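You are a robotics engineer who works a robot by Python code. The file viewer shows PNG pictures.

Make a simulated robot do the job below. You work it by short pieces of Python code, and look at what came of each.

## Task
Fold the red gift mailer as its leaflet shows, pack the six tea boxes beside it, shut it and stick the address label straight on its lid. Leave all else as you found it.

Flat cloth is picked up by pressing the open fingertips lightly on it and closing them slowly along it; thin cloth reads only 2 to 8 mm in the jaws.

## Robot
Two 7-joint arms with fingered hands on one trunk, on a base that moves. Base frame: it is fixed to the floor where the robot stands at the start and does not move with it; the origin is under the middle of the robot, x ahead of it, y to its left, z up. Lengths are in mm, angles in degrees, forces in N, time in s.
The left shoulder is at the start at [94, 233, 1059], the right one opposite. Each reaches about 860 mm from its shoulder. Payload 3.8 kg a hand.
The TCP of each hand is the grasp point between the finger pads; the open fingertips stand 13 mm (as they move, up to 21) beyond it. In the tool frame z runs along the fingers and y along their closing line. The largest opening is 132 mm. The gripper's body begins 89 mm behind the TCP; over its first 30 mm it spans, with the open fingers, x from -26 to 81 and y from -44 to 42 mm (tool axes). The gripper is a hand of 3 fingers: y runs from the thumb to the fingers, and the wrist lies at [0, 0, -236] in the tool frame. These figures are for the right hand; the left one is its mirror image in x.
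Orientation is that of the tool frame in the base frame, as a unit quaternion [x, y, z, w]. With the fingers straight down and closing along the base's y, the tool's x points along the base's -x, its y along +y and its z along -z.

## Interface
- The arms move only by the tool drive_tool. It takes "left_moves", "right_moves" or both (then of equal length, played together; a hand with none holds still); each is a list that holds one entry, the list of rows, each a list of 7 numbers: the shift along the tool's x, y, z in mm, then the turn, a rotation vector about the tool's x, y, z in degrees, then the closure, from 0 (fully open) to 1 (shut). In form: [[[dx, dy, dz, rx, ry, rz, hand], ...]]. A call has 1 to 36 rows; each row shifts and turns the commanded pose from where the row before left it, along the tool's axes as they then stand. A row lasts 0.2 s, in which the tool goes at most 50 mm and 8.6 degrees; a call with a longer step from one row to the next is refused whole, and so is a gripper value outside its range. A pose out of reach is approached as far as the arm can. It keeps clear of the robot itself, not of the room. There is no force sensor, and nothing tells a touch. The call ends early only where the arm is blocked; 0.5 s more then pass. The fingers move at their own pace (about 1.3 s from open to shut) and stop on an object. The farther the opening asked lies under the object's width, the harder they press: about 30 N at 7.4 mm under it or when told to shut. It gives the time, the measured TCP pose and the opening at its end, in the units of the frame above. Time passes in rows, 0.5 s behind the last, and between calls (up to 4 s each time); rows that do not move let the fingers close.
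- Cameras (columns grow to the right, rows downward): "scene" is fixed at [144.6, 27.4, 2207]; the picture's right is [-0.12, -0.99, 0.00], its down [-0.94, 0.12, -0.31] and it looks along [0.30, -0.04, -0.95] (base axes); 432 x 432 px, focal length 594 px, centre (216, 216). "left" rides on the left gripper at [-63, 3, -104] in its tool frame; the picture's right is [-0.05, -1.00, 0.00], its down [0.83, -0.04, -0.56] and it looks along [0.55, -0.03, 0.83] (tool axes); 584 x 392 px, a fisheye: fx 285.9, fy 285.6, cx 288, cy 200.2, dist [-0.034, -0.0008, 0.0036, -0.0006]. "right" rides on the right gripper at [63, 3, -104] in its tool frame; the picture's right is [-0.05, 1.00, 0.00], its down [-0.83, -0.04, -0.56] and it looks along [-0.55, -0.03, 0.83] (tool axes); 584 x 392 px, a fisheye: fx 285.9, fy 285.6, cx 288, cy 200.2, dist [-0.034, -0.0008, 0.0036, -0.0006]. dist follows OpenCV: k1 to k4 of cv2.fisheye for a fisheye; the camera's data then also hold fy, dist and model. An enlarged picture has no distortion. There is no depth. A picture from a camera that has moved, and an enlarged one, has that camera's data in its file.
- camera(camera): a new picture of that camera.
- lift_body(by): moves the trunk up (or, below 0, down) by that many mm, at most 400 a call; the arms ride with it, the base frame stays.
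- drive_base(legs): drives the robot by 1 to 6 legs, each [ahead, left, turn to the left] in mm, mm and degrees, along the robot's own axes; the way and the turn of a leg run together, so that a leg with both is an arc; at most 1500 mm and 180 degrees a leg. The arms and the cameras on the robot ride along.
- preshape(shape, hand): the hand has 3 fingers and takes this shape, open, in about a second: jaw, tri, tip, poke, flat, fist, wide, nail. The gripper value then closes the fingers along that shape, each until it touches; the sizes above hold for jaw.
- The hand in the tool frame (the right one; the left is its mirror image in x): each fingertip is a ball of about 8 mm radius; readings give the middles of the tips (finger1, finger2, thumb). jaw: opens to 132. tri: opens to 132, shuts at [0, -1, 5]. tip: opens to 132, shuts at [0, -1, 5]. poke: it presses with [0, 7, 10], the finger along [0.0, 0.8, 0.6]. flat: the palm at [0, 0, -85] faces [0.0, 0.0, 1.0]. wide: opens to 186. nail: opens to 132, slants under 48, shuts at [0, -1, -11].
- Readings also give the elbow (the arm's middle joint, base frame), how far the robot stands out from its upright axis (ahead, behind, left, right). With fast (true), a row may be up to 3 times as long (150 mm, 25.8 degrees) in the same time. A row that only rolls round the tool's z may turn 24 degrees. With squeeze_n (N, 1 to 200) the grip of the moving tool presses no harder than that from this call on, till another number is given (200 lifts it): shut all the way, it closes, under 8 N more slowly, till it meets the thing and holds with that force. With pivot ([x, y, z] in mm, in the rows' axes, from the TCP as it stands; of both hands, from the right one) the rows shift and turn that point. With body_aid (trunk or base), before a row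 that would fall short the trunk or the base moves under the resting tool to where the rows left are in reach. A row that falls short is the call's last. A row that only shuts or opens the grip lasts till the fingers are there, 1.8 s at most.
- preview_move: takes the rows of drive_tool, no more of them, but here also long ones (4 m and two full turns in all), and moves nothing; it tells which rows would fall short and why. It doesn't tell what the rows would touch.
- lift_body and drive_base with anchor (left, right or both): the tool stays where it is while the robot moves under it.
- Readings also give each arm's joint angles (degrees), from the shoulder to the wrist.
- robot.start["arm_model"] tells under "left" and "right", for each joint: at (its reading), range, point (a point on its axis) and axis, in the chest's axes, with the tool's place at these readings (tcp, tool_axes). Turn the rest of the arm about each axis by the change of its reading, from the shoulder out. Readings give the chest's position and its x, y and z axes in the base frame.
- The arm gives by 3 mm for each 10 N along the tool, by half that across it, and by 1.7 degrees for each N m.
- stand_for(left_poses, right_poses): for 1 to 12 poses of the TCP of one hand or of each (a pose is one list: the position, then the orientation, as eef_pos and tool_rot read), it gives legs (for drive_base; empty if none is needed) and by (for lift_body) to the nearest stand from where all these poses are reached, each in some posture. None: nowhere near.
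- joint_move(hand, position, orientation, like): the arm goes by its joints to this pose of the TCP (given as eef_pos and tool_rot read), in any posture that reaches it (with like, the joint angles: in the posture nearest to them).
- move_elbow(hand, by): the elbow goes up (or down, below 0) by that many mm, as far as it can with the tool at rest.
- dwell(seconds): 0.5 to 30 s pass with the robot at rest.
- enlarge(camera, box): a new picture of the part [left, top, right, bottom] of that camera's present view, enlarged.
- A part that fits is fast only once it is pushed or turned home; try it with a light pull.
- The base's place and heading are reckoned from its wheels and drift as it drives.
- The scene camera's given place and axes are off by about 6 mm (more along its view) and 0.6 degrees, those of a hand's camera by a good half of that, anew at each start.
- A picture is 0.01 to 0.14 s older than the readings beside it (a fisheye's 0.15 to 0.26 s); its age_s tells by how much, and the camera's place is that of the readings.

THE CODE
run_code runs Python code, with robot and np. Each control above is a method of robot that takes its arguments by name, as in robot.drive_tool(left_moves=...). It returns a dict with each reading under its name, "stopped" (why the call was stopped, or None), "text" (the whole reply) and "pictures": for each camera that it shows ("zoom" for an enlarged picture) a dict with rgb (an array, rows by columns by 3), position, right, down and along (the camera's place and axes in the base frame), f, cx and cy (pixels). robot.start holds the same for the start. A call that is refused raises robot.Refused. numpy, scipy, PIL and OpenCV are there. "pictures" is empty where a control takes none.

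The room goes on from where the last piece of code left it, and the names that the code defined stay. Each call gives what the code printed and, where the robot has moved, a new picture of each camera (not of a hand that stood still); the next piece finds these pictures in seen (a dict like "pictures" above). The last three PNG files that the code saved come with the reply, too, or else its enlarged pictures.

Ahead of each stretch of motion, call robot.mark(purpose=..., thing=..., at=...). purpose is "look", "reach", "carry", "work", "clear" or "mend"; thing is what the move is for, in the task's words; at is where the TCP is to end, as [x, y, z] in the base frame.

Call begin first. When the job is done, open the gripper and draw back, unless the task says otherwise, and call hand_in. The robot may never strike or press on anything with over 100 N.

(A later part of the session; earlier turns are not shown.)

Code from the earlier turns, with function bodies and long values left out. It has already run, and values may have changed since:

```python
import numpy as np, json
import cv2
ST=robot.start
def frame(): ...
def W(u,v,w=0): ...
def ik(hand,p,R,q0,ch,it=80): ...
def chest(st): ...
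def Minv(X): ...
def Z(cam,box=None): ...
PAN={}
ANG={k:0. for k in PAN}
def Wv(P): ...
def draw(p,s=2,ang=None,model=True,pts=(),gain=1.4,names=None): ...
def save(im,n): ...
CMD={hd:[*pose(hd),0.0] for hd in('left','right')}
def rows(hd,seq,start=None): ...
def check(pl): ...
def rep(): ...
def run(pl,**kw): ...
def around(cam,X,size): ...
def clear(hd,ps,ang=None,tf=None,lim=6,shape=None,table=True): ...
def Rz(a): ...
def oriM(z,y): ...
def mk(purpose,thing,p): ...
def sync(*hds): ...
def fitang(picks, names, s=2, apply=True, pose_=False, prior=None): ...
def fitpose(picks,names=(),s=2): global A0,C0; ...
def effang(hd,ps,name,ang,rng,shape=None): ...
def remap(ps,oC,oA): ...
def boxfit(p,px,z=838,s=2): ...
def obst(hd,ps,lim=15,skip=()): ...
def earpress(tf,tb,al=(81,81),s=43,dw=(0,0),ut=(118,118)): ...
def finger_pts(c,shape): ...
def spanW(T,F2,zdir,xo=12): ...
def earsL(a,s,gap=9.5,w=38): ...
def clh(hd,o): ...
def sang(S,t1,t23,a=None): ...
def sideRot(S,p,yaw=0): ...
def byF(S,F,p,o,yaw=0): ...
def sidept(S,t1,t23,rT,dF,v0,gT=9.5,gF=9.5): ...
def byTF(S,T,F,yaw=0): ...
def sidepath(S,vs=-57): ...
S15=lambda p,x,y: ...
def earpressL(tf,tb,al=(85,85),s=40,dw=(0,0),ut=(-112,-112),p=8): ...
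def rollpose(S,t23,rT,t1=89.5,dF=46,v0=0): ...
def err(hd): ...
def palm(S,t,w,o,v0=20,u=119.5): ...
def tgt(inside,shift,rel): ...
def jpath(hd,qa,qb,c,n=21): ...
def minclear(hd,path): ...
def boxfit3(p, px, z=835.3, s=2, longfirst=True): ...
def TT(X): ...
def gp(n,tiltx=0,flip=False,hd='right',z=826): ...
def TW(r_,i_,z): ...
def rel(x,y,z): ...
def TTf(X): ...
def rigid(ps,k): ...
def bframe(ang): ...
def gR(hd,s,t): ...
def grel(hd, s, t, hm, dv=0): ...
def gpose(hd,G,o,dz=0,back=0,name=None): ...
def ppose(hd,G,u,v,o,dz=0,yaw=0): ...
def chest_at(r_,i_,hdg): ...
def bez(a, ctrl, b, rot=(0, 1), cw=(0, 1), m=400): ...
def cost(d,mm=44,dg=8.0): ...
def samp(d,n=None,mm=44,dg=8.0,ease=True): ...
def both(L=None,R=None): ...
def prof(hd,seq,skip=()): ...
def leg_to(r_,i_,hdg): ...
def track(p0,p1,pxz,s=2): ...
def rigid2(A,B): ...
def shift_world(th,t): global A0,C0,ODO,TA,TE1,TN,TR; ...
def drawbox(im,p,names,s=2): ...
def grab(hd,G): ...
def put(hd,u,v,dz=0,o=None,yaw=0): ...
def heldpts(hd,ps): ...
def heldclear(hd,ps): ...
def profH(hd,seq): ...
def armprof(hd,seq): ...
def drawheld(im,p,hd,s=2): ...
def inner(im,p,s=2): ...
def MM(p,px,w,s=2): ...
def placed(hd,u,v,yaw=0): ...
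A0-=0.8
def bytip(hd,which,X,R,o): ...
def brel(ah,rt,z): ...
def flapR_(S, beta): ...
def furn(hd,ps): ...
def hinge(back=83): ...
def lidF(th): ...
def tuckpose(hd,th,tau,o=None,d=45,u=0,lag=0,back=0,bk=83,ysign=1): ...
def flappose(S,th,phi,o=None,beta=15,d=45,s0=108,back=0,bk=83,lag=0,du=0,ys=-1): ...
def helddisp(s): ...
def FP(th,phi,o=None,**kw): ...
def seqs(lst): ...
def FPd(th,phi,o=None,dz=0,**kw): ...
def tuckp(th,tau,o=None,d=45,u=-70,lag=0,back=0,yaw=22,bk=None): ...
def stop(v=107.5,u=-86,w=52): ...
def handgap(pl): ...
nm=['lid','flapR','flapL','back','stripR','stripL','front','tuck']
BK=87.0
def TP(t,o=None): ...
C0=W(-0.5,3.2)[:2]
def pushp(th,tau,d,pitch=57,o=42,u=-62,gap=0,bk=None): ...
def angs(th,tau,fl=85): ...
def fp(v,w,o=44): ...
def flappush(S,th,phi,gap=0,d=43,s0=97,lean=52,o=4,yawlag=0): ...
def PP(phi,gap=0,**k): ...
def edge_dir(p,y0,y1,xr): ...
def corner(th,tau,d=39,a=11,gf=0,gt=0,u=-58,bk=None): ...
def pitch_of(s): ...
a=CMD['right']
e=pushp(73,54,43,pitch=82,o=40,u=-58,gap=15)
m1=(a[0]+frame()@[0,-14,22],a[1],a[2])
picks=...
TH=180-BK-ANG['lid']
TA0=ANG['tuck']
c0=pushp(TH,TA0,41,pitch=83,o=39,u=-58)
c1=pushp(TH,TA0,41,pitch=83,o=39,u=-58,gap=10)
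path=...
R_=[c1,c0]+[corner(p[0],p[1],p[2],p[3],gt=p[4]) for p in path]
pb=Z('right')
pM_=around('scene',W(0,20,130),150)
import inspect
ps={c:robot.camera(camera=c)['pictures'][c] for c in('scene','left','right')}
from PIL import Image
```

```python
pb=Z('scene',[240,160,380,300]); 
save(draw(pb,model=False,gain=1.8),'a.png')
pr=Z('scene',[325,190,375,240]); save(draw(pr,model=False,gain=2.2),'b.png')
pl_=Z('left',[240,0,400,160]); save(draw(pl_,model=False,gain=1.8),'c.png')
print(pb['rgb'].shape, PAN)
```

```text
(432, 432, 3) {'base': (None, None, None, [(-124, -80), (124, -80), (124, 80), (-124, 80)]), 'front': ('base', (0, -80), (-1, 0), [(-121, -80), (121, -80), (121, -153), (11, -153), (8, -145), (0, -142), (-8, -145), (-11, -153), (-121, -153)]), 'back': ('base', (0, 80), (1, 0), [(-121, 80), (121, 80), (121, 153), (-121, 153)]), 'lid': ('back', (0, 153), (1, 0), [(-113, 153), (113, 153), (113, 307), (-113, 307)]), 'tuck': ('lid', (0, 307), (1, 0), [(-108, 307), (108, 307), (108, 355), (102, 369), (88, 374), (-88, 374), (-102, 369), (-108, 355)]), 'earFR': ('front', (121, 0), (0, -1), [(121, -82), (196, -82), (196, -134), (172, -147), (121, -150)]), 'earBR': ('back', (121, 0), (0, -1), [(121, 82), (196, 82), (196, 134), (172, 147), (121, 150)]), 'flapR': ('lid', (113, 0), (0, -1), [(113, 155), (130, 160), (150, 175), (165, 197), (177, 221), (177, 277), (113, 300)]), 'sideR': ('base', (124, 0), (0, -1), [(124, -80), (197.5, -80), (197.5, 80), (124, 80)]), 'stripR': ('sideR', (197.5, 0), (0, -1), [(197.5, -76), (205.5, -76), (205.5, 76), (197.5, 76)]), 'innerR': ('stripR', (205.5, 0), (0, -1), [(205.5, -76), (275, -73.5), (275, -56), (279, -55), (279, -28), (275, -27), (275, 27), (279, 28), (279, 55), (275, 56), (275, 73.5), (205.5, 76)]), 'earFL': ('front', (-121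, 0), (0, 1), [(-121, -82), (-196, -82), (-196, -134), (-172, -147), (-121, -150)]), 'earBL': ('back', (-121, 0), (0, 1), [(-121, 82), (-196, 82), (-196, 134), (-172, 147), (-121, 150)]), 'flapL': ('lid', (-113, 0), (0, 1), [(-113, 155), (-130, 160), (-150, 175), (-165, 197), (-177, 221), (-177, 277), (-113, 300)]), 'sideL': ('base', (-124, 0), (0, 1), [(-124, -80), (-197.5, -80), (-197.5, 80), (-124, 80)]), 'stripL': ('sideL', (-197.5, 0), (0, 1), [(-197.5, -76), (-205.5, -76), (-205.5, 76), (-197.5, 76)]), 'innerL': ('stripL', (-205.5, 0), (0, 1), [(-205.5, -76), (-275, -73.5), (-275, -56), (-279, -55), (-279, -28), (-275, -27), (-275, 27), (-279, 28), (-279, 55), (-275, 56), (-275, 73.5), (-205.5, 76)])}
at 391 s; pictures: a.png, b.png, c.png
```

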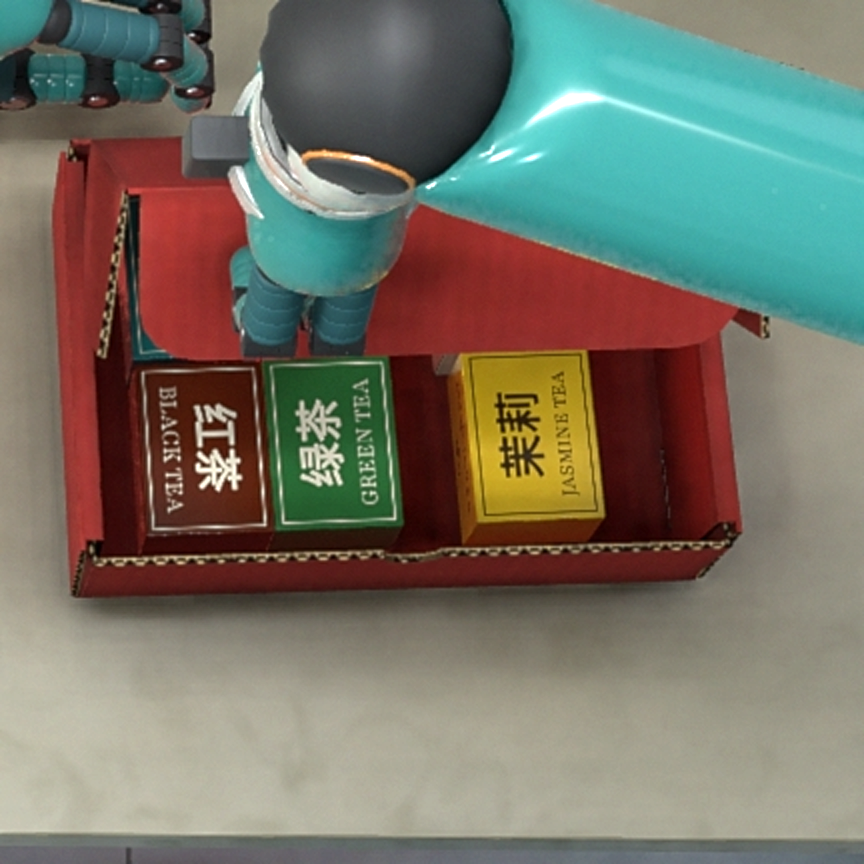

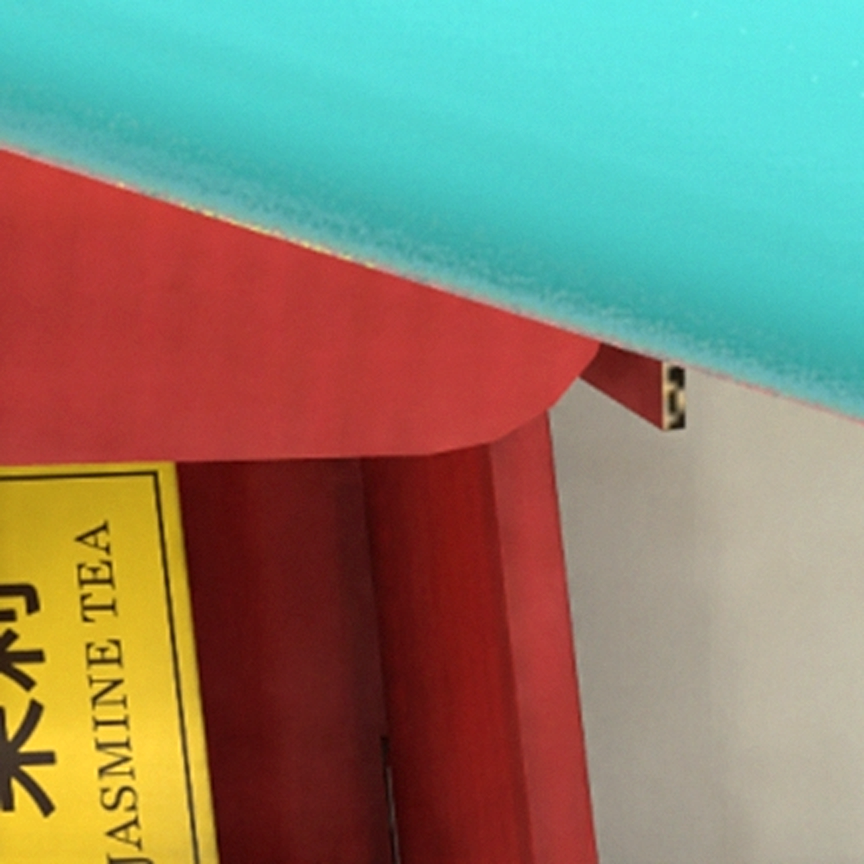

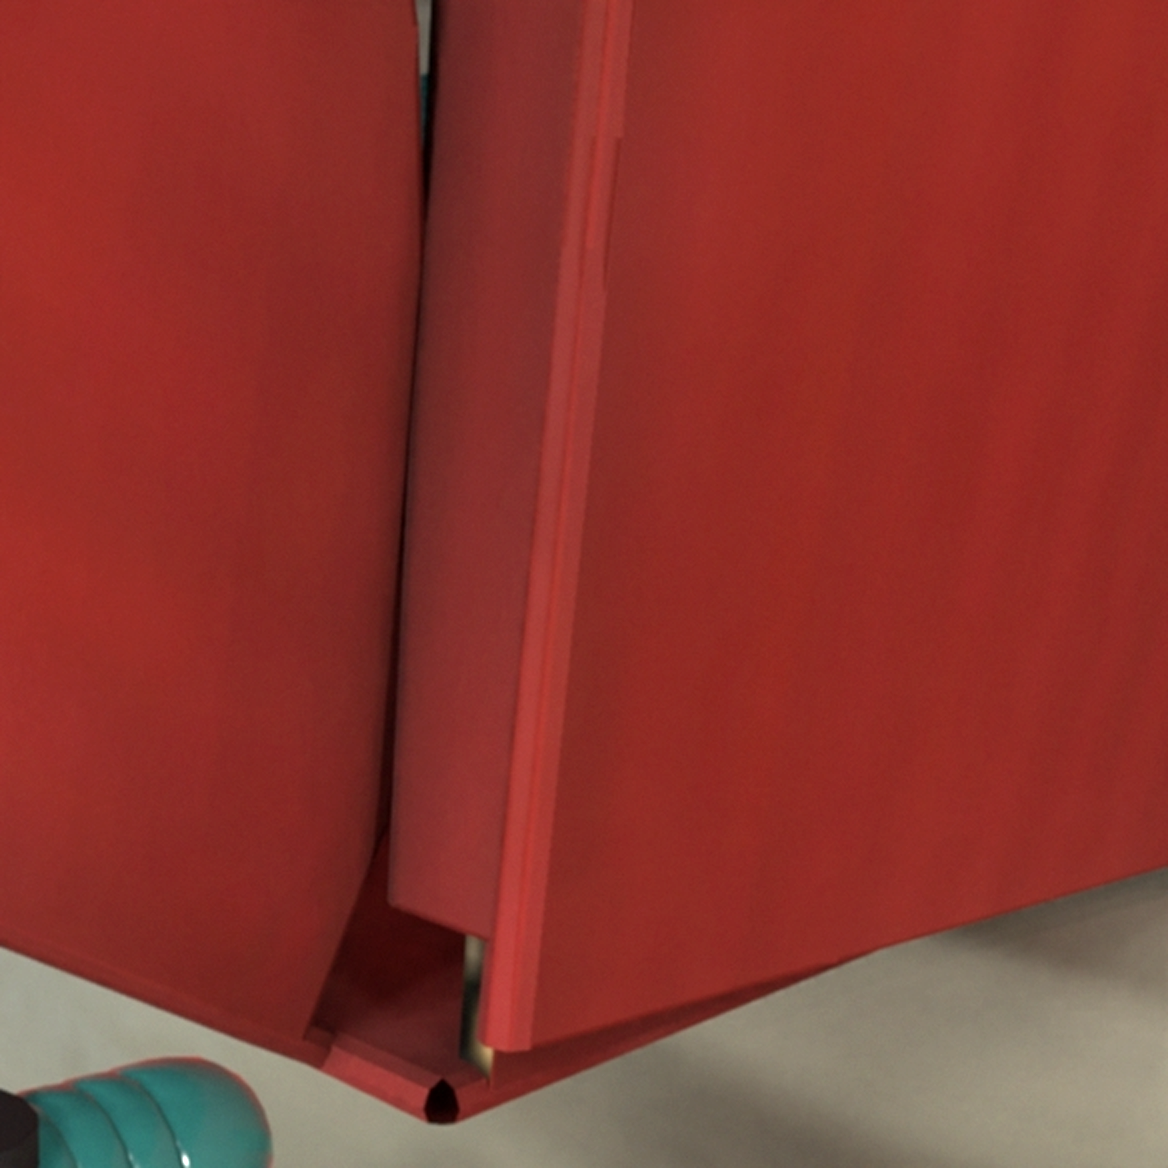

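```python
pL=Z('left'); pR=Z('right')
C0_old,A0_old=C0.copy(),A0
ANG.update(angs(65,90,82)); ANG['back']=84; ANG['lid']=31
picks=[(pb,(84,560),'front',(-121,-153)),(pb,(738,544),'front',(121,-153)),(pb,(76,596),'front',(-121,-80)),(pb,(703,577),'front',(121,-80)),
(pb,(102,357),'flapL',(-177,277)),(pb,(766,336),'flapR',(177,277)),(pb,(128,190),'lid',(-113,307)),(pb,(78,141),'back',(-121,153)),
(pL,(610,297),'back',(-121,153)),(pL,(878,215),'base',(-124,80)),(pR,(535,575),'lid',(-113,307))]
x=fitang(picks,['back','lid','flapL','flapR'],apply=False,pose_=True)
```

```text
{'back': np.float64(86.2), 'lid': np.float64(31.3), 'flapL': np.float64(82.6), 'flapR': np.float64(83.8)} [  2.8 -11.8   1.6] res [4.4 1.8 2.8 5.4 1.5 0.4 1.3 1.3 2.8 1.1 1.8]
at 391 s; pictures: none, as the robot has not moved
```

```python
fitpose(picks,['back','lid','flapL','flapR','front'])
nm=['front','back','lid','tuck','flapL','flapR','stripL','stripR','sideL']
save(draw(pb,names=nm,gain=1.8),'a.png'); save(draw(pl_,names=nm,gain=1.8),'c.png'); save(draw(pL,names=nm),'b.png')
print(180-ANG['back']-ANG['lid'])
```

```text
{'back': np.float64(86.3), 'lid': np.float64(31.1), 'flapL': np.float64(82.6), 'flapR': np.float64(83.8), 'front': np.float64(86.3)} [  2.8 -11.5   1.6] res [4.4 1.7 2.8 5.3 1.5 0.4 1.3 1.3 2.8 1.3 1.8]
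C0 [ 559.9 -238.7] A0 -5.32 edge [-171.  -179.4 -187.9]
62.585233171781866
at 391 s; pictures: a.png, c.png, b.png
```

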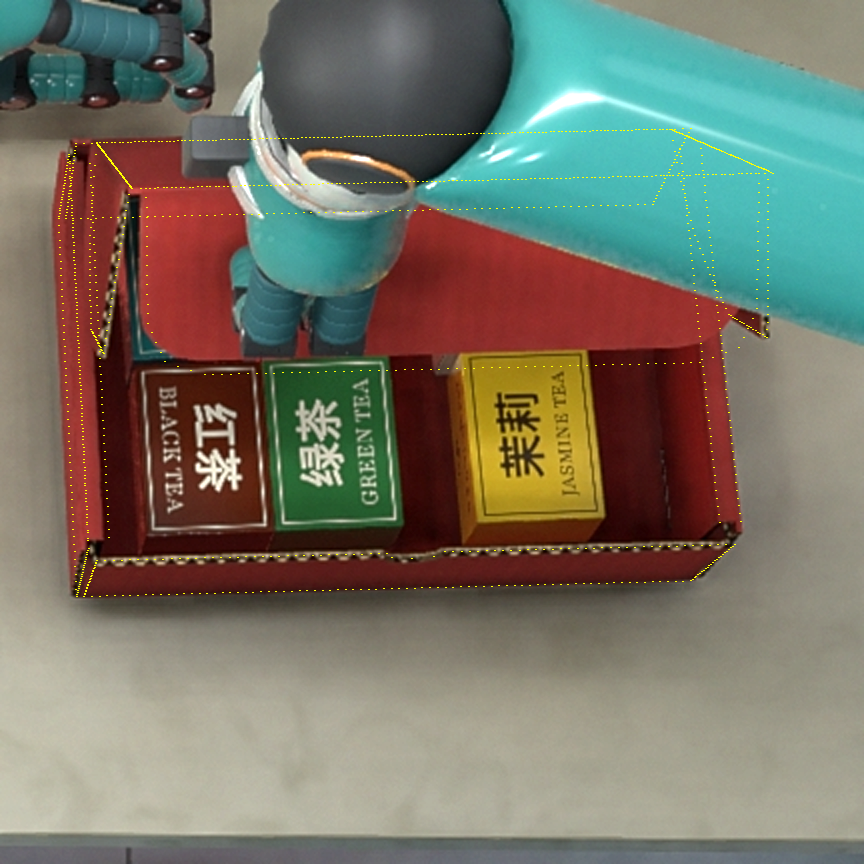

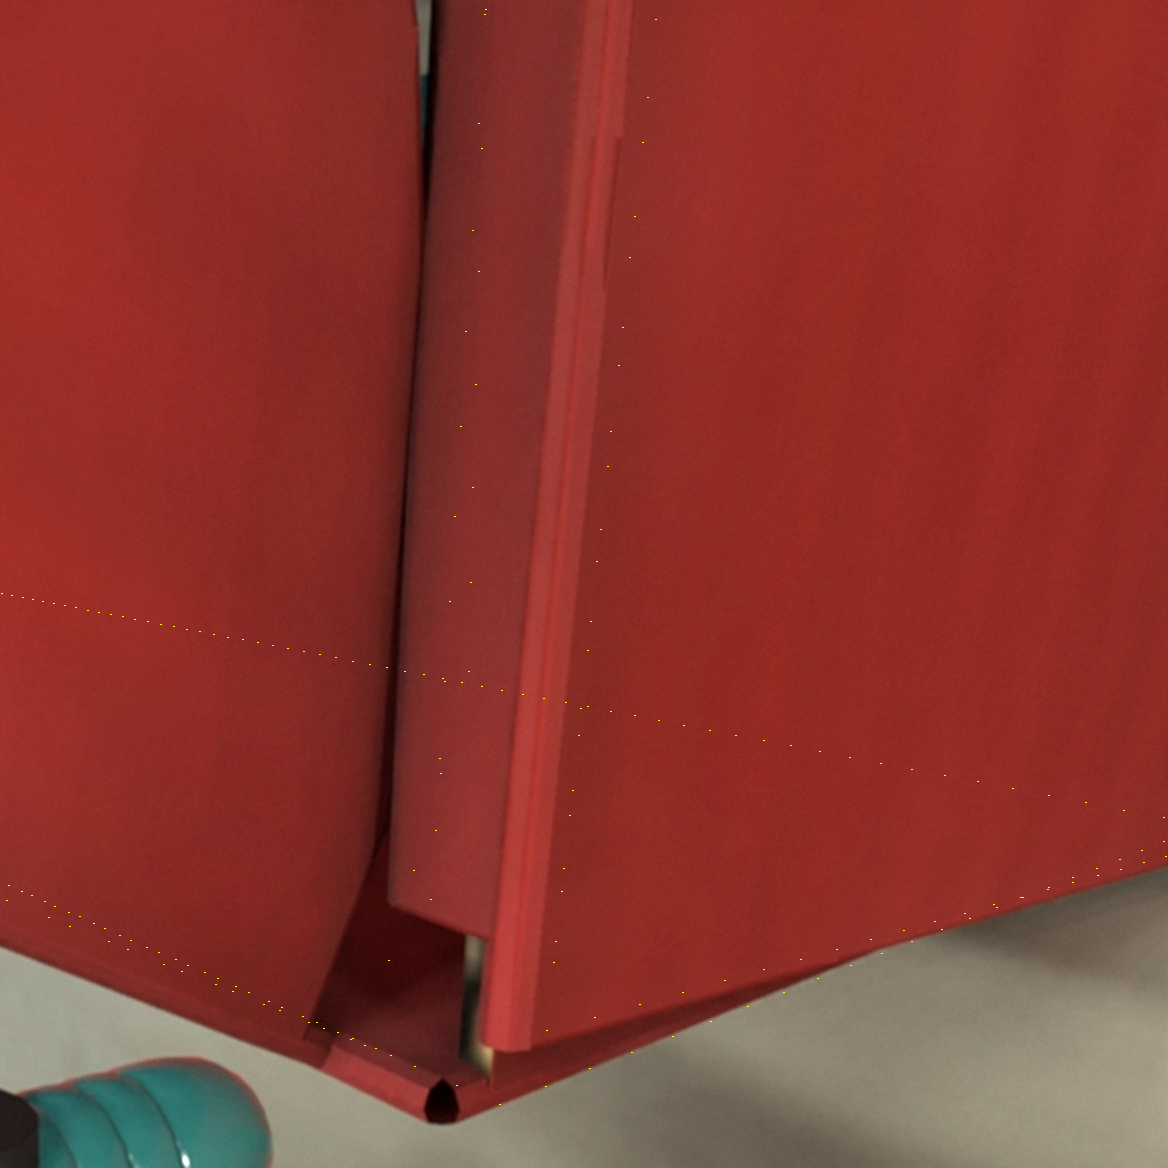

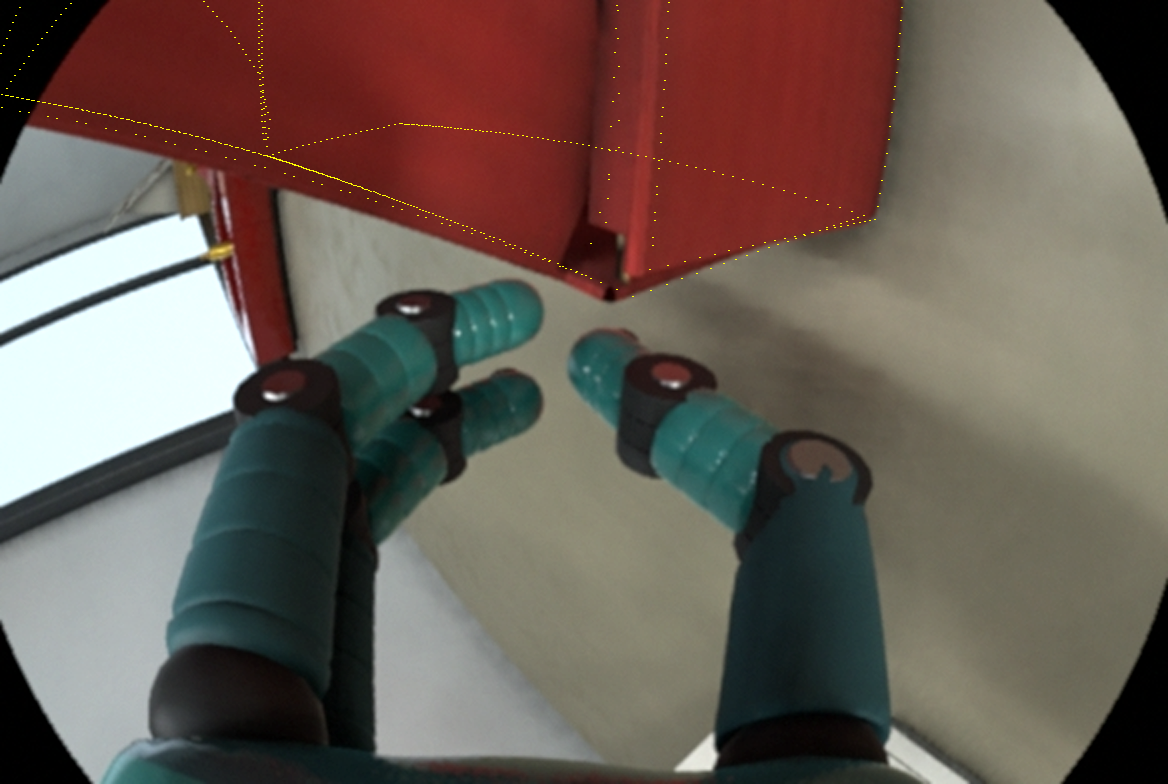

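```python
BK=87.0; TH=69.0
rep()
def Mp(s): return Minv(s[0]).round(0), (frame().T@s[1][:,2]).round(2), (frame().T@s[1][:,1]).round(2), round(s[2],2)
for phi,gap,yl in((82,14,0),(100,0,0),(118,0,0),(135,0,10),(135,0,0),(142,0,15)):
    P=PP(phi,gap,lean=57,yawlag=yl)
    for hd in P:
        q,e,m,pts=ik(hd,P[hd][0],P[hd][1],ST[hd+'_joint angles'],chest(ST),it=200)
        print(phi,yl,hd,Mp(P[hd]),'ik',round(e,1),round(m),q.round(0),clear(hd,P[hd],angs(TH,60,phi),lim=5))
    print('  handgap',handgap(P['left'],P['right']) if True else '')
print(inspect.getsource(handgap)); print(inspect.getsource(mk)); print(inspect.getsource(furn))
```

```text
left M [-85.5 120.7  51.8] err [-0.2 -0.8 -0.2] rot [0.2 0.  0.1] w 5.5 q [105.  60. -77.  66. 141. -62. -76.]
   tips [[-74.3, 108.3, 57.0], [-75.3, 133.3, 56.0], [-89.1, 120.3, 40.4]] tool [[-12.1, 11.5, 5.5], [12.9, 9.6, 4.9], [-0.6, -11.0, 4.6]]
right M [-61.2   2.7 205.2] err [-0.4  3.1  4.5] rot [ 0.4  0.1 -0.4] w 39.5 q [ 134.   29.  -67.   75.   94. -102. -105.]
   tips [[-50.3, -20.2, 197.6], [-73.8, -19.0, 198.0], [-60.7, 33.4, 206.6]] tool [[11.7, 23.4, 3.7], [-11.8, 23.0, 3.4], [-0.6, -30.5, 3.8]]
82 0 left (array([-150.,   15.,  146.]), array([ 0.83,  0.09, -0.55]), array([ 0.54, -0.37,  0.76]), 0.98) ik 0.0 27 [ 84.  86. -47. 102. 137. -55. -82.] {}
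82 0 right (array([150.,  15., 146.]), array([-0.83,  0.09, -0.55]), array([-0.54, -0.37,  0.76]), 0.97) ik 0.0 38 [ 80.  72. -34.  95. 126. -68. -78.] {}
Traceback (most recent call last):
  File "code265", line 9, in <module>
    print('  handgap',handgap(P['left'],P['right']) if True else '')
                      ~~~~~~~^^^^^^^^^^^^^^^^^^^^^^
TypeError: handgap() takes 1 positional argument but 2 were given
at 391 s; pictures: none, as the robot has not moved
```

```python
for phi,gap,yl in((82,14,0),(100,0,0),(118,0,0),(135,0,10),(135,0,0),(142,0,15)):
    P=PP(phi,gap,lean=57,yawlag=yl)
    for hd in P:
        q,e,m,pts=ik(hd,P[hd][0],P[hd][1],ST[hd+'_joint angles'],chest(ST),it=200)
        print(phi,yl,hd,Mp(P[hd]),'ik',round(e,1),round(m),q.round(0),clear(hd,P[hd],angs(TH,60,phi),lim=5))
```

```text
82 0 left (array([-150.,   15.,  146.]), array([ 0.83,  0.09, -0.55]), array([ 0.54, -0.37,  0.76]), 0.98) ik 0.0 27 [ 84.  86. -47. 102. 137. -55. -82.] {}
82 0 right (array([150.,  15., 146.]), array([-0.83,  0.09, -0.55]), array([-0.54, -0.37,  0.76]), 0.97) ik 0.0 38 [ 80.  72. -34.  95. 126. -68. -78.] {}
100 0 left (array([-123.,    8.,  144.]), array([ 0.83,  0.33, -0.46]), array([ 0.54, -0.21,  0.82]), 0.98) ik 0.0 25 [ 86.  94. -58. 119. 131. -26. -64.] {'flapL/f1tip': -2.2, 'flapL/f1l0': -1.4, 'flapL/f2tip': -2.2, 'flapL/f2l0': -1.4}
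100 0 right (array([123.,   8., 144.]), array([-0.83,  0.33, -0.46]), array([-0.54, -0.21,  0.82]), 0.97) ik 0.0 32 [ 73.  79. -35. 112. 117. -41. -58.] {'flapR/f1tip': -2.2, 'flapR/f1l0': -1.4, 'flapR/f2tip': -2.2, 'flapR/f2l0': -1.4}
118 0 left (array([-108.,    7.,  143.]), array([ 0.74,  0.56, -0.37]), array([ 0.48, -0.06,  0.87]), 0.98) ik 0.0 12 [ 147.   92. -132.  132.  148.   12.  -70.] {'flapL/f1tip': -2.2, 'flapL/f1l0': -1.4, 'flapL/f2tip': -2.2, 'flapL/f2l0': -1.4}
118 0 right (array([108.,   7., 143.]), array([-0.74,  0.56, -0.37]), array([-0.48, -0.06,  0.87]), 0.97) ik 0.0 17 [ 75.  85. -45. 127.  75. -21.  -6.] {'flapR/f1tip': -2.2, 'flapR/f1l0': -1.4, 'flapR/f2tip': -2.2, 'flapR/f2l0': -1.4}
135 10 left (array([-96.,  12., 145.]), array([ 0.69,  0.64, -0.34]), array([ 0.45, -0.01,  0.89]), 0.98) ik 0.0 6 [ 146.   88. -132.  136.  158.   24.  -75.] {'flapL/f1tip': 0.1, 'flapL/f1l0': 0.9, 'flapL/f2tip': -4.1, 'flapL/f2l0': -3.3, 'flapL/f2l1': 4.0}
135 10 right (array([ 96.,  12., 145.]), array([-0.69,  0.64, -0.34]), array([-0.45, -0.01,  0.89]), 0.97) ik 0.0 14 [ 72.  80. -41. 130.  50. -28.  20.] {'flapR/f1tip': 0.1, 'flapR/f1l0': 0.9, 'flapR/f2tip': -4.1, 'flapR/f2l0': -3.3, 'flapR/f2l1': 4.0}
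135 0 left (array([-95.,  10., 145.]), array([ 0.59,  0.75, -0.3 ]), array([0.39, 0.06, 0.92]), 0.98) ik 0.0 0 [ 145.   84. -132.  141.  164.   41.  -74.] {'flapL/f1tip': -2.0, 'flapL/f1l0': -1.2, 'flapL/f2tip': -2.0, 'flapL/f2l0': -1.2}
135 0 right (array([ 95.,  10., 145.]), array([-0.59,  0.75, -0.3 ]), array([-0.39,  0.06,  0.92]), 0.97) ik 0.0 9 [ 65.  73. -34. 135.  32. -42.  35.] {'flapR/f1tip': -2.0, 'flapR/f1l0': -1.2, 'flapR/f2tip': -2.0, 'flapR/f2l0': -1.2}
142 15 left (array([-91.,  14., 146.]), array([ 0.67,  0.67, -0.33]), array([0.43, 0.01, 0.9 ]), 0.98) ik 0.0 4 [ 146.   86. -132.  136.  160.   28.  -75.] {'flapL/f1tip': 1.2, 'flapL/f1l0': 1.9, 'flapL/f2tip': -5.0, 'flapL/f2l0': -4.3, 'flapL/f2l1': 2.9}
142 15 right (array([ 91.,  14., 146.]), array([-0.67,  0.67, -0.33]), array([-0.43,  0.01,  0.9 ]), 0.97) ik 0.0 13 [ 72.  78. -40. 131.  46. -31.  24.] {'flapR/f1tip': 1.2, 'flapR/f1l0': 1.9, 'flapR/f2tip': -5.0, 'flapR/f2l0': -4.3, 'flapR/f2l1': 2.9}
at 391 s; pictures: none, as the robot has not moved
```

```python
def fl2(S,th,phi,gap=0,gt=0.5,d=44,s0=108,lean=57,yaw=None):
    sg=1 if S=='R' else -1; hd='right' if S=='R' else 'left'; n,s=lidF(th); eu=np.array([sg,0,0.]); l=np.radians(lean)
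    dd=lambda p: eu*np.cos(np.radians(p))+n*np.sin(np.radians(p))
    P=hinge(BK)+eu*113+s*s0+dd(phi)*d-dd(phi+90)*(9.3+gap)      # centre of the pushing tip
    if S=='R':
        R=oriM(-eu*np.sin(l)-s*np.cos(l),n); o=(P-hinge(BK))@n+9.3+gt-15.5
        tips=[np.array([x,o/2+7.5,4.]) for x in(12,-12)]
    else:
        m=dd((min(phi,100)+0.2*max(phi-100,0) if yaw is None else yaw)+90); R=oriM(m*np.sin(l)-s*np.cos(l),m*np.cos(l)+s*np.sin(l)); o=4
        tips=[np.array([-12.3,10.5,5.2]),np.array([12.6,10,5.])]
    k=int(np.argmax([(R@t)@dd(phi+90)+ (0.01*-(R@t)@n) for t in tips]))
    if S=='L': k=int(np.argmin([(R@t)@n for t in tips]))
    return (Wv(P-R@tips[k]),frame()@R,clh(hd,o))
def F2(phi,gap=0,gt=0.5,th=None): 
    th=TH if th is None else th
    return {'left':fl2('L',th,phi,gap,d=np.interp(phi,[100,135],[33,40]),s0=100),'right':fl2('R',th,phi,gap,gt)}
q={hd:ST[hd+'_joint angles'] for hd in('left','right')}
for phi,gap,gt in((82,16,12),(90,0,3),(100,0,1),(118,0,.5),(135,0,.5),(142,0,.5)):
    P=F2(phi,gap,gt)
    for hd in P:
        q[hd],e,m,pts=ik(hd,P[hd][0],P[hd][1],q[hd],chest(ST),it=200)
        print(phi,hd,Mp(P[hd]),'ik',round(e,1),round(m),q[hd].round(0),clear(hd,P[hd],angs(TH,60,phi),lim=5))
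```

```text
82 left (array([-154.,   12.,  148.]), array([ 0.83,  0.09, -0.55]), array([ 0.54, -0.37,  0.76]), 0.98) ik 0.0 26 [ 83.  87. -47. 103. 138. -55. -83.] {}
82 right (array([154.,  39., 164.]), array([-0.84,  0.2 , -0.51]), array([ 0.  , -0.93, -0.36]), np.float64(0.65)) ik 0.0 16 [  73.   63.  -16.   94.  112.  -73. -156.] {}
90 left (array([-132.,    7.,  146.]), array([ 0.84,  0.2 , -0.51]), array([ 0.54, -0.3 ,  0.78]), 0.98) ik 0.0 33 [ 73.  86. -36. 111. 128. -46. -69.] {'flapL/f1tip': -0.6, 'flapL/f1l0': 0.2, 'flapL/f2tip': -0.6, 'flapL/f2l0': 0.2}
90 right (array([132.,  33., 162.]), array([-0.84,  0.2 , -0.51]), array([ 0.  , -0.93, -0.36]), np.float64(0.69)) ik 0.0 21 [  71.   55.  -10.   97.  104.  -77. -151.] {'flapR/f2tip': -1.5, 'flapR/f2l0': 2.6}
100 left (array([-124.,    5.,  145.]), array([ 0.83,  0.33, -0.46]), array([ 0.54, -0.21,  0.82]), 0.98) ik 0.0 25 [ 67.  88. -32. 119. 118. -34. -54.] {'flapL/f1tip': -0.7, 'flapL/f1l0': 0.2, 'flapL/f2tip': -0.7, 'flapL/f2l0': 0.2}
100 right (array([124.,  32., 162.]), array([-0.84,  0.2 , -0.51]), array([ 0.  , -0.93, -0.36]), np.float64(0.7)) ik 0.0 23 [  71.   52.   -8.   98.  101.  -79. -149.] {'lid/thtip': 4.4, 'flapR/f2tip': -1.4, 'flapR/f2l0': 3.1, 'flapR/thtip': 4.4}
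118 left (array([-110.,    2.,  144.]), array([ 0.82,  0.38, -0.44]), array([ 0.53, -0.18,  0.83]), 0.98) ik 0.0 21 [ 68.  88. -34. 123. 107. -29. -42.] {'flapL/f2tip': -0.5, 'flapL/f2l0': 0.2}
118 right (array([110.,  32., 162.]), array([-0.84,  0.2 , -0.51]), array([ 0.  , -0.93, -0.36]), np.float64(0.72)) ik 0.0 24 [  72.   51.   -8.   99.   99.  -79. -148.] {'lid/thtip': 1.5, 'lid/thl0': 3.6, 'flapR/f2tip': -1.2, 'flapR/f2l0': 3.8, 'flapR/thtip': 3.0, 'flapR/thl0': 3.7}
135 left (array([-97.,   4., 145.]), array([ 0.8 ,  0.42, -0.42]), array([ 0.52, -0.15,  0.84]), 0.98) ik 0.0 18 [ 71.  87. -38. 126.  94. -26. -27.] {'flapL/f2tip': -0.4, 'flapL/f2l0': 0.2}
135 right (array([ 98.,  35., 163.]), array([-0.84,  0.2 , -0.51]), array([ 0.  , -0.93, -0.36]), np.float64(0.76)) ik 0.0 25 [  73.   50.  -10.   99.   98.  -78. -147.] {'lid/thtip': 1.5, 'lid/thl0': 3.7, 'flapR/f2tip': -0.9, 'flapR/f2l0': 4.1}
142 left (array([-92.,   6., 146.]), array([ 0.8 ,  0.44, -0.41]), array([ 0.52, -0.14,  0.84]), 0.98) ik 0.0 18 [ 71.  86. -38. 126.  89. -26. -21.] {'flapL/f2tip': -0.4, 'flapL/f2l0': 0.2}
142 right (array([ 94.,  36., 163.]), array([-0.84,  0.2 , -0.51]), array([ 0.  , -0.93, -0.36]), np.float64(0.78)) ik 0.0 26 [  74.   50.  -10.   98.   98.  -78. -146.] {'lid/thtip': 1.5, 'lid/thl0': 3.8, 'flapR/f2tip': -0.7, 'flapR/f2l0': 4.2}
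at 391 s; pictures: none, as the robot has not moved
```

```python
P0=F2(82,16,14)
aR=tuple(CMD['right']); aL=tuple(CMD['left'])
dR=bez(aR,[W(-60,12,300),W(60,25,300),W(200,40,290),W(200,42,190)],P0['right'],rot=(0.2,0.85),cw=(0,0.2))
dL=bez(aL,[W(-170,125,90),W(-200,40,150)],P0['left'],rot=(0.1,0.9))
sR=samp(dR); sL=samp(dL,n=len(sR))
pl=both(sL,sR); check(pl)
for th,tau in((63,90),(69,60),(76,56)):
    A=angs(th,tau,82)
    print(th,'R',[round(min(list(clear('right',s,A,lim=60).values())+[60])) for s in sR])
    print(th,'L',[round(min(list(clear('left',s,A,lim=60).values())+[60])) for s in sL])
print([Minv(s[0]).round(0).tolist() for s in sR]); print([furn('left',s)['leaf'][0] for s in sL]); print(handgap(pl))
```

```text
left 12 rows; ik err 0.0 margin 33 q [ 65.  67. -10. 101. 114. -75. -67.] elbow [-491. -238.  150.]
right 12 rows; ik err 0.0 margin 16 q [  71.   55.   -6.   94.  104.  -81. -154.] elbow [ 442. -241.  122.]
every row is in reach
left fingertips at the last pose, as now bent (base frame): [[571.0, -94.0, 949.0], [593.0, -99.0, 957.0], [591.0, -85.0, 937.0]]
right fingertips at the last pose, as now bent (base frame): [[575.0, -400.0, 947.0], [568.0, -386.0, 966.0], [606.0, -397.0, 971.0]]
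63 R [7, 36, 47, 49, 48, 42, 33, 31, 34, 41, 32, 16]
63 L [16, 14, 10, 10, 20, 30, 37, 41, 41, 36, 25, 17]
69 R [-7, 9, 24, 30, 31, 28, 21, 26, 33, 41, 30, 14]
69 L [16, 14, 10, 10, 20, 30, 36, 40, 40, 35, 23, 15]
76 R [-8, -5, 3, 9, 11, 9, 5, 11, 30, 39, 28, 13]
76 L [16, 14, 10, 10, 20, 29, 36, 39, 39, 34, 22, 14]
[[-58.0, 2.0, 221.0], [-38.0, 9.0, 255.0], [-9.0, 14.0, 271.0], [19.0, 19.0, 279.0], [49.0, 23.0, 281.0], [79.0, 27.0, 278.0], [108.0, 30.0, 272.0], [136.0, 34.0, 260.0], [160.0, 37.0, 242.0], [175.0, 39.0, 216.0], [169.0, 40.0, 179.0], [154.0, 40.0, 165.0]]
[86, 91, 99, 109, 121, 135, 150, 167, 184, 200, 213, 218]
[121, 151, 178, 204, 231, 255, 276, 296, 310, 314, 292, 270]
at 391 s; pictures: scene
```

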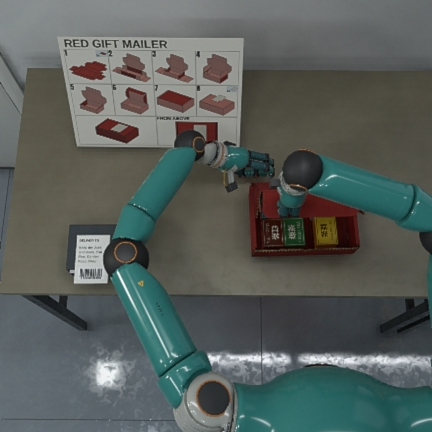

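```python
dL=bez(aL,[W(-165,140,90),W(-205,45,150)],P0['left'],rot=(0.1,0.9)); sL=samp(dL,n=len(sR)); pl=both(sL,sR)
mk('mend','lid flaps of the red gift mailer',P0['right'][0])
r=run(pl)
pb=Z('scene',[240,160,380,300]); pL=Z('left'); pR=Z('right')
ANG.update(angs(69,60,82))
nm=['front','back','lid','tuck','flapL','flapR','stripL','stripR']
save(draw(pb,names=nm,gain=1.8),'a.png'); save(draw(pL,names=nm),'b.png'); save(draw(pR,names=nm),'c.png')
```

```text
t 393.7
left M [-153.9   11.2  148.1] err [ 0.1 -1.2  0.1] rot [ 0.1 -0.   0.2] w 4.7 q [ 95.  90. -64. 103. 146. -51. -89.]
   tips [[-145.7, -3.7, 148.6], [-142.9, 20.0, 157.3], [-156.1, 15.2, 137.0]] tool [[-12.5, 10.3, 5.2], [12.9, 9.6, 4.9], [-0.6, -11.0, 4.6]]
right M [155.5  39.3 164.8] err [ 1.4 -0.5  0. ] rot [ 0.3  0.1 -0.1] w 48.1 q [  80.   74.  -35.   95.  127.  -60. -165.]
   tips [[157.9, 15.2, 141.3], [145.3, 7.7, 160.5], [152.0, 70.9, 174.6]] tool [[12.4, 31.0, 5.0], [-11.8, 31.1, 4.4], [0.1, -32.9, 4.2]]
at 394 s; pictures: scene, right, left, a.png, b.png, c.png
```

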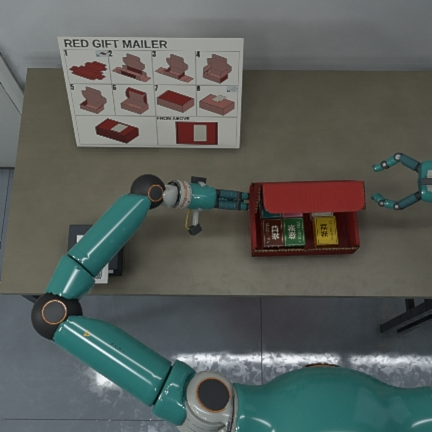

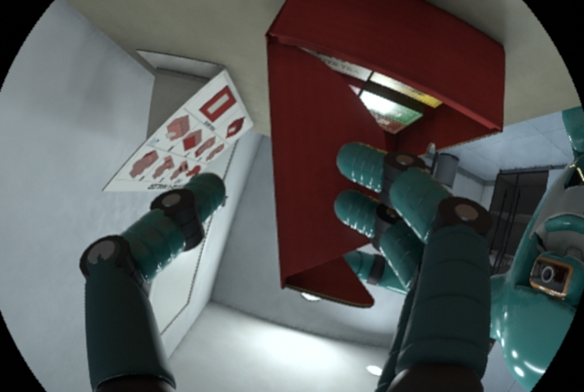

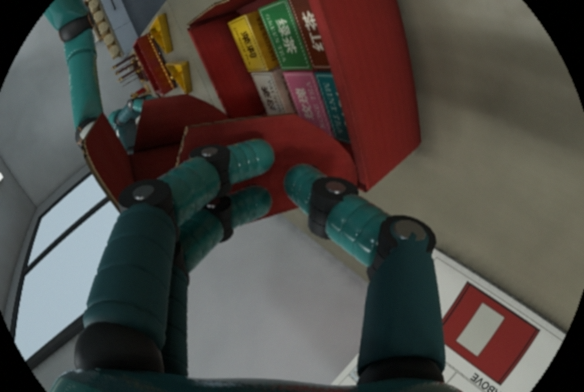

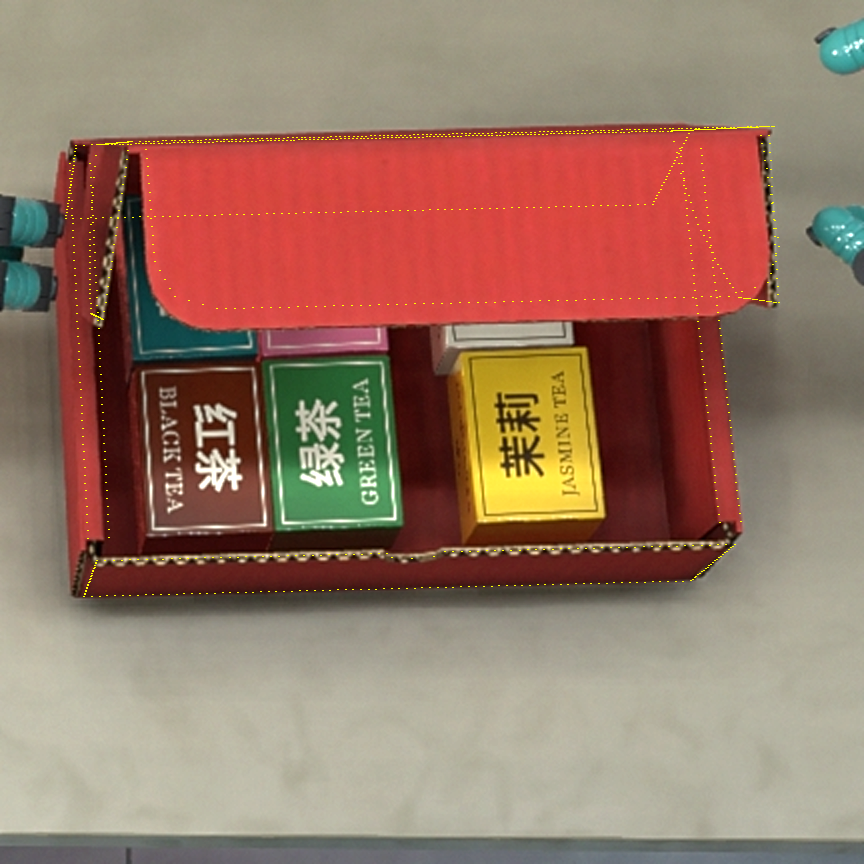

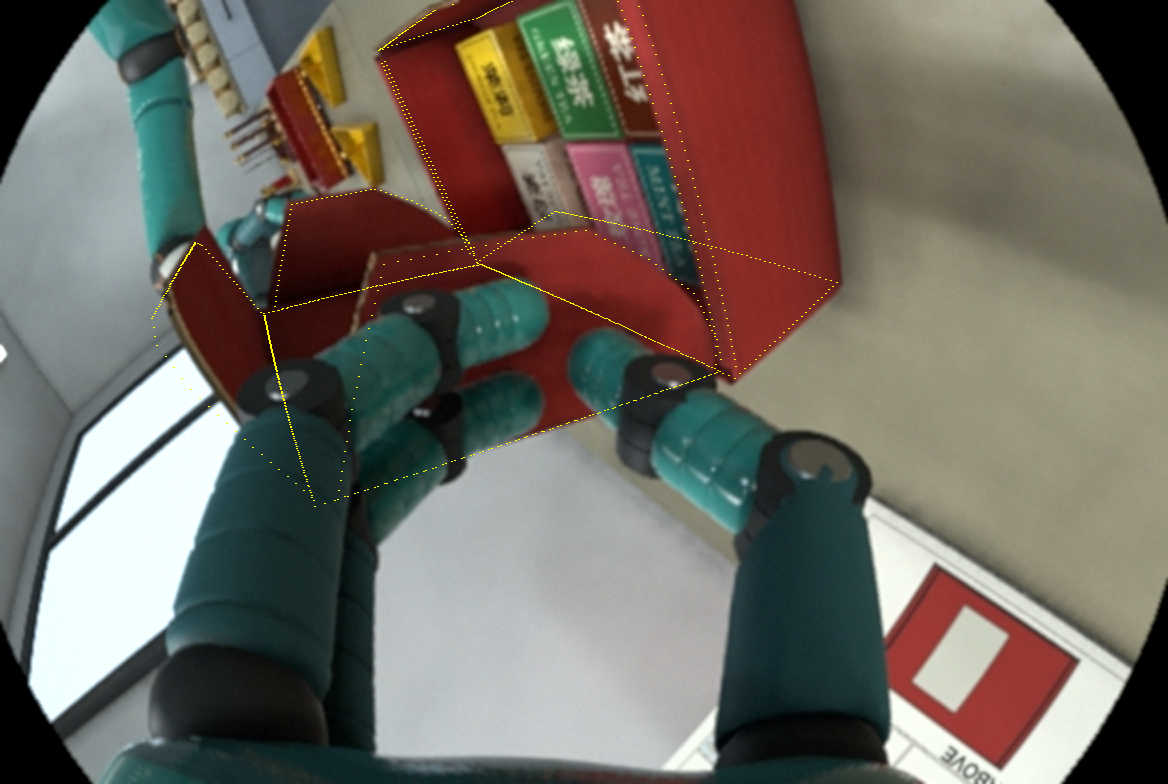

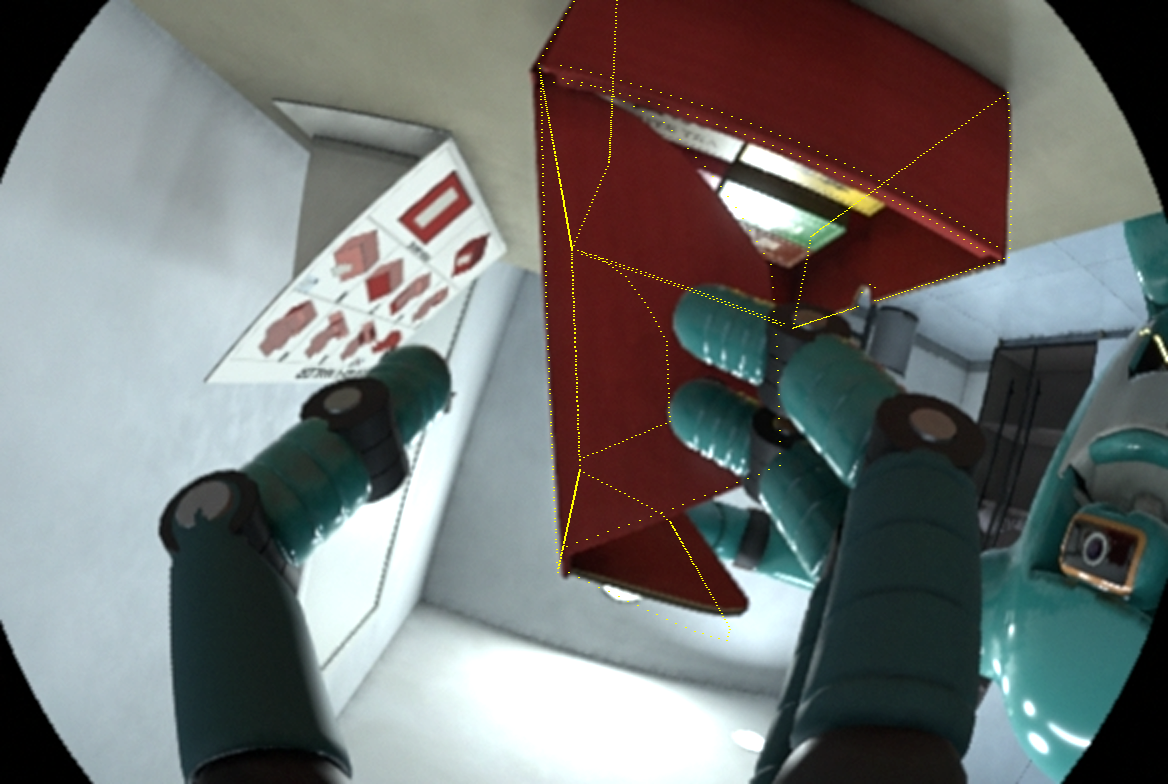

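```python
TH=68.7
lst=[F2(83,6,8),F2(90,0,4),F2(102,0,2),F2(114,0,1),F2(124,0,1),F2(132,0,1),F2(138,0,1)]
pl=seqs(lst+[lst[-1]]*4)
mk('work','lid flaps of the red gift mailer',lst[-1]['right'][0])
r=run(pl)
pb=Z('scene',[240,160,380,300]); pL=Z('left'); pR=Z('right')
ANG.update(angs(TH,70,138))
save(draw(pb,names=nm,gain=1.8),'a.png'); save(draw(pL,names=nm),'b.png'); save(draw(pR,names=nm),'c.png')
```

```text
Traceback (most recent call last):
  File "code270", line 5, in <module>
    r=run(pl)
  File "code14", line 55, in run
    r=upd(robot.drive_tool(**{hd+'_moves':[rows(hd,s[i:j])] for hd,s in pl.items()},**kw))
          ~~~~~~~~~~~~~~~~^^^^^^^^^^^^^^^^^^^^^^^^^^^^^^^^^^^^^^^^^^^^^^^^^^^^^^^^^^^^^^^
Refused: row 3 steps farther than a row can; nothing moved
at 394 s; pictures: scene
```

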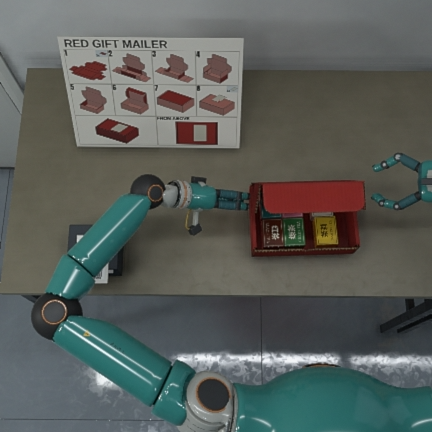

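```python
lst=[F2(83,6,8),F2(89,0,4),F2(97,0,2),F2(108,0,1),F2(120,0,1),F2(130,0,1),F2(138,0,1)]
pl=seqs(lst+[lst[-1]]*4)
r=run(pl)
pb=Z('scene',[240,160,380,300]); pL=Z('left'); pR=Z('right')
ANG.update(angs(TH,70,138))
save(draw(pb,names=nm,gain=1.8),'a.png'); save(draw(pL,names=nm),'b.png'); save(draw(pR,names=nm),'c.png')
```

```text
t 396.4
left M [-94.8   4.  144.6] err [ 0.  -0.3 -0. ] rot [-0.2 -0.1  0.1] w 4.7 q [117.  94. -95. 127. 104.  -7. -32.]
   tips [[-81.5, -6.4, 146.8], [-87.1, 15.4, 155.7], [-96.7, 7.0, 133.2]] tool [[-12.5, 10.3, 5.2], [11.6, 11.7, 6.5], [-0.6, -11.0, 4.6]]
right M [ 98.   34.8 164.2] err [ 1.6 -0.3  1.3] rot [-0.   0.1 -0. ] w 24.2 q [  85.   71.  -40.   99.  121.  -55. -156.]
   tips [[100.3, 22.1, 145.8], [86.7, 13.4, 163.7], [94.7, 54.7, 169.4]] tool [[11.8, 18.5, 4.9], [-12.3, 20.1, 5.5], [0.2, -20.4, 4.1]]
at 397 s; pictures: scene, right, left, a.png, b.png, c.png
```

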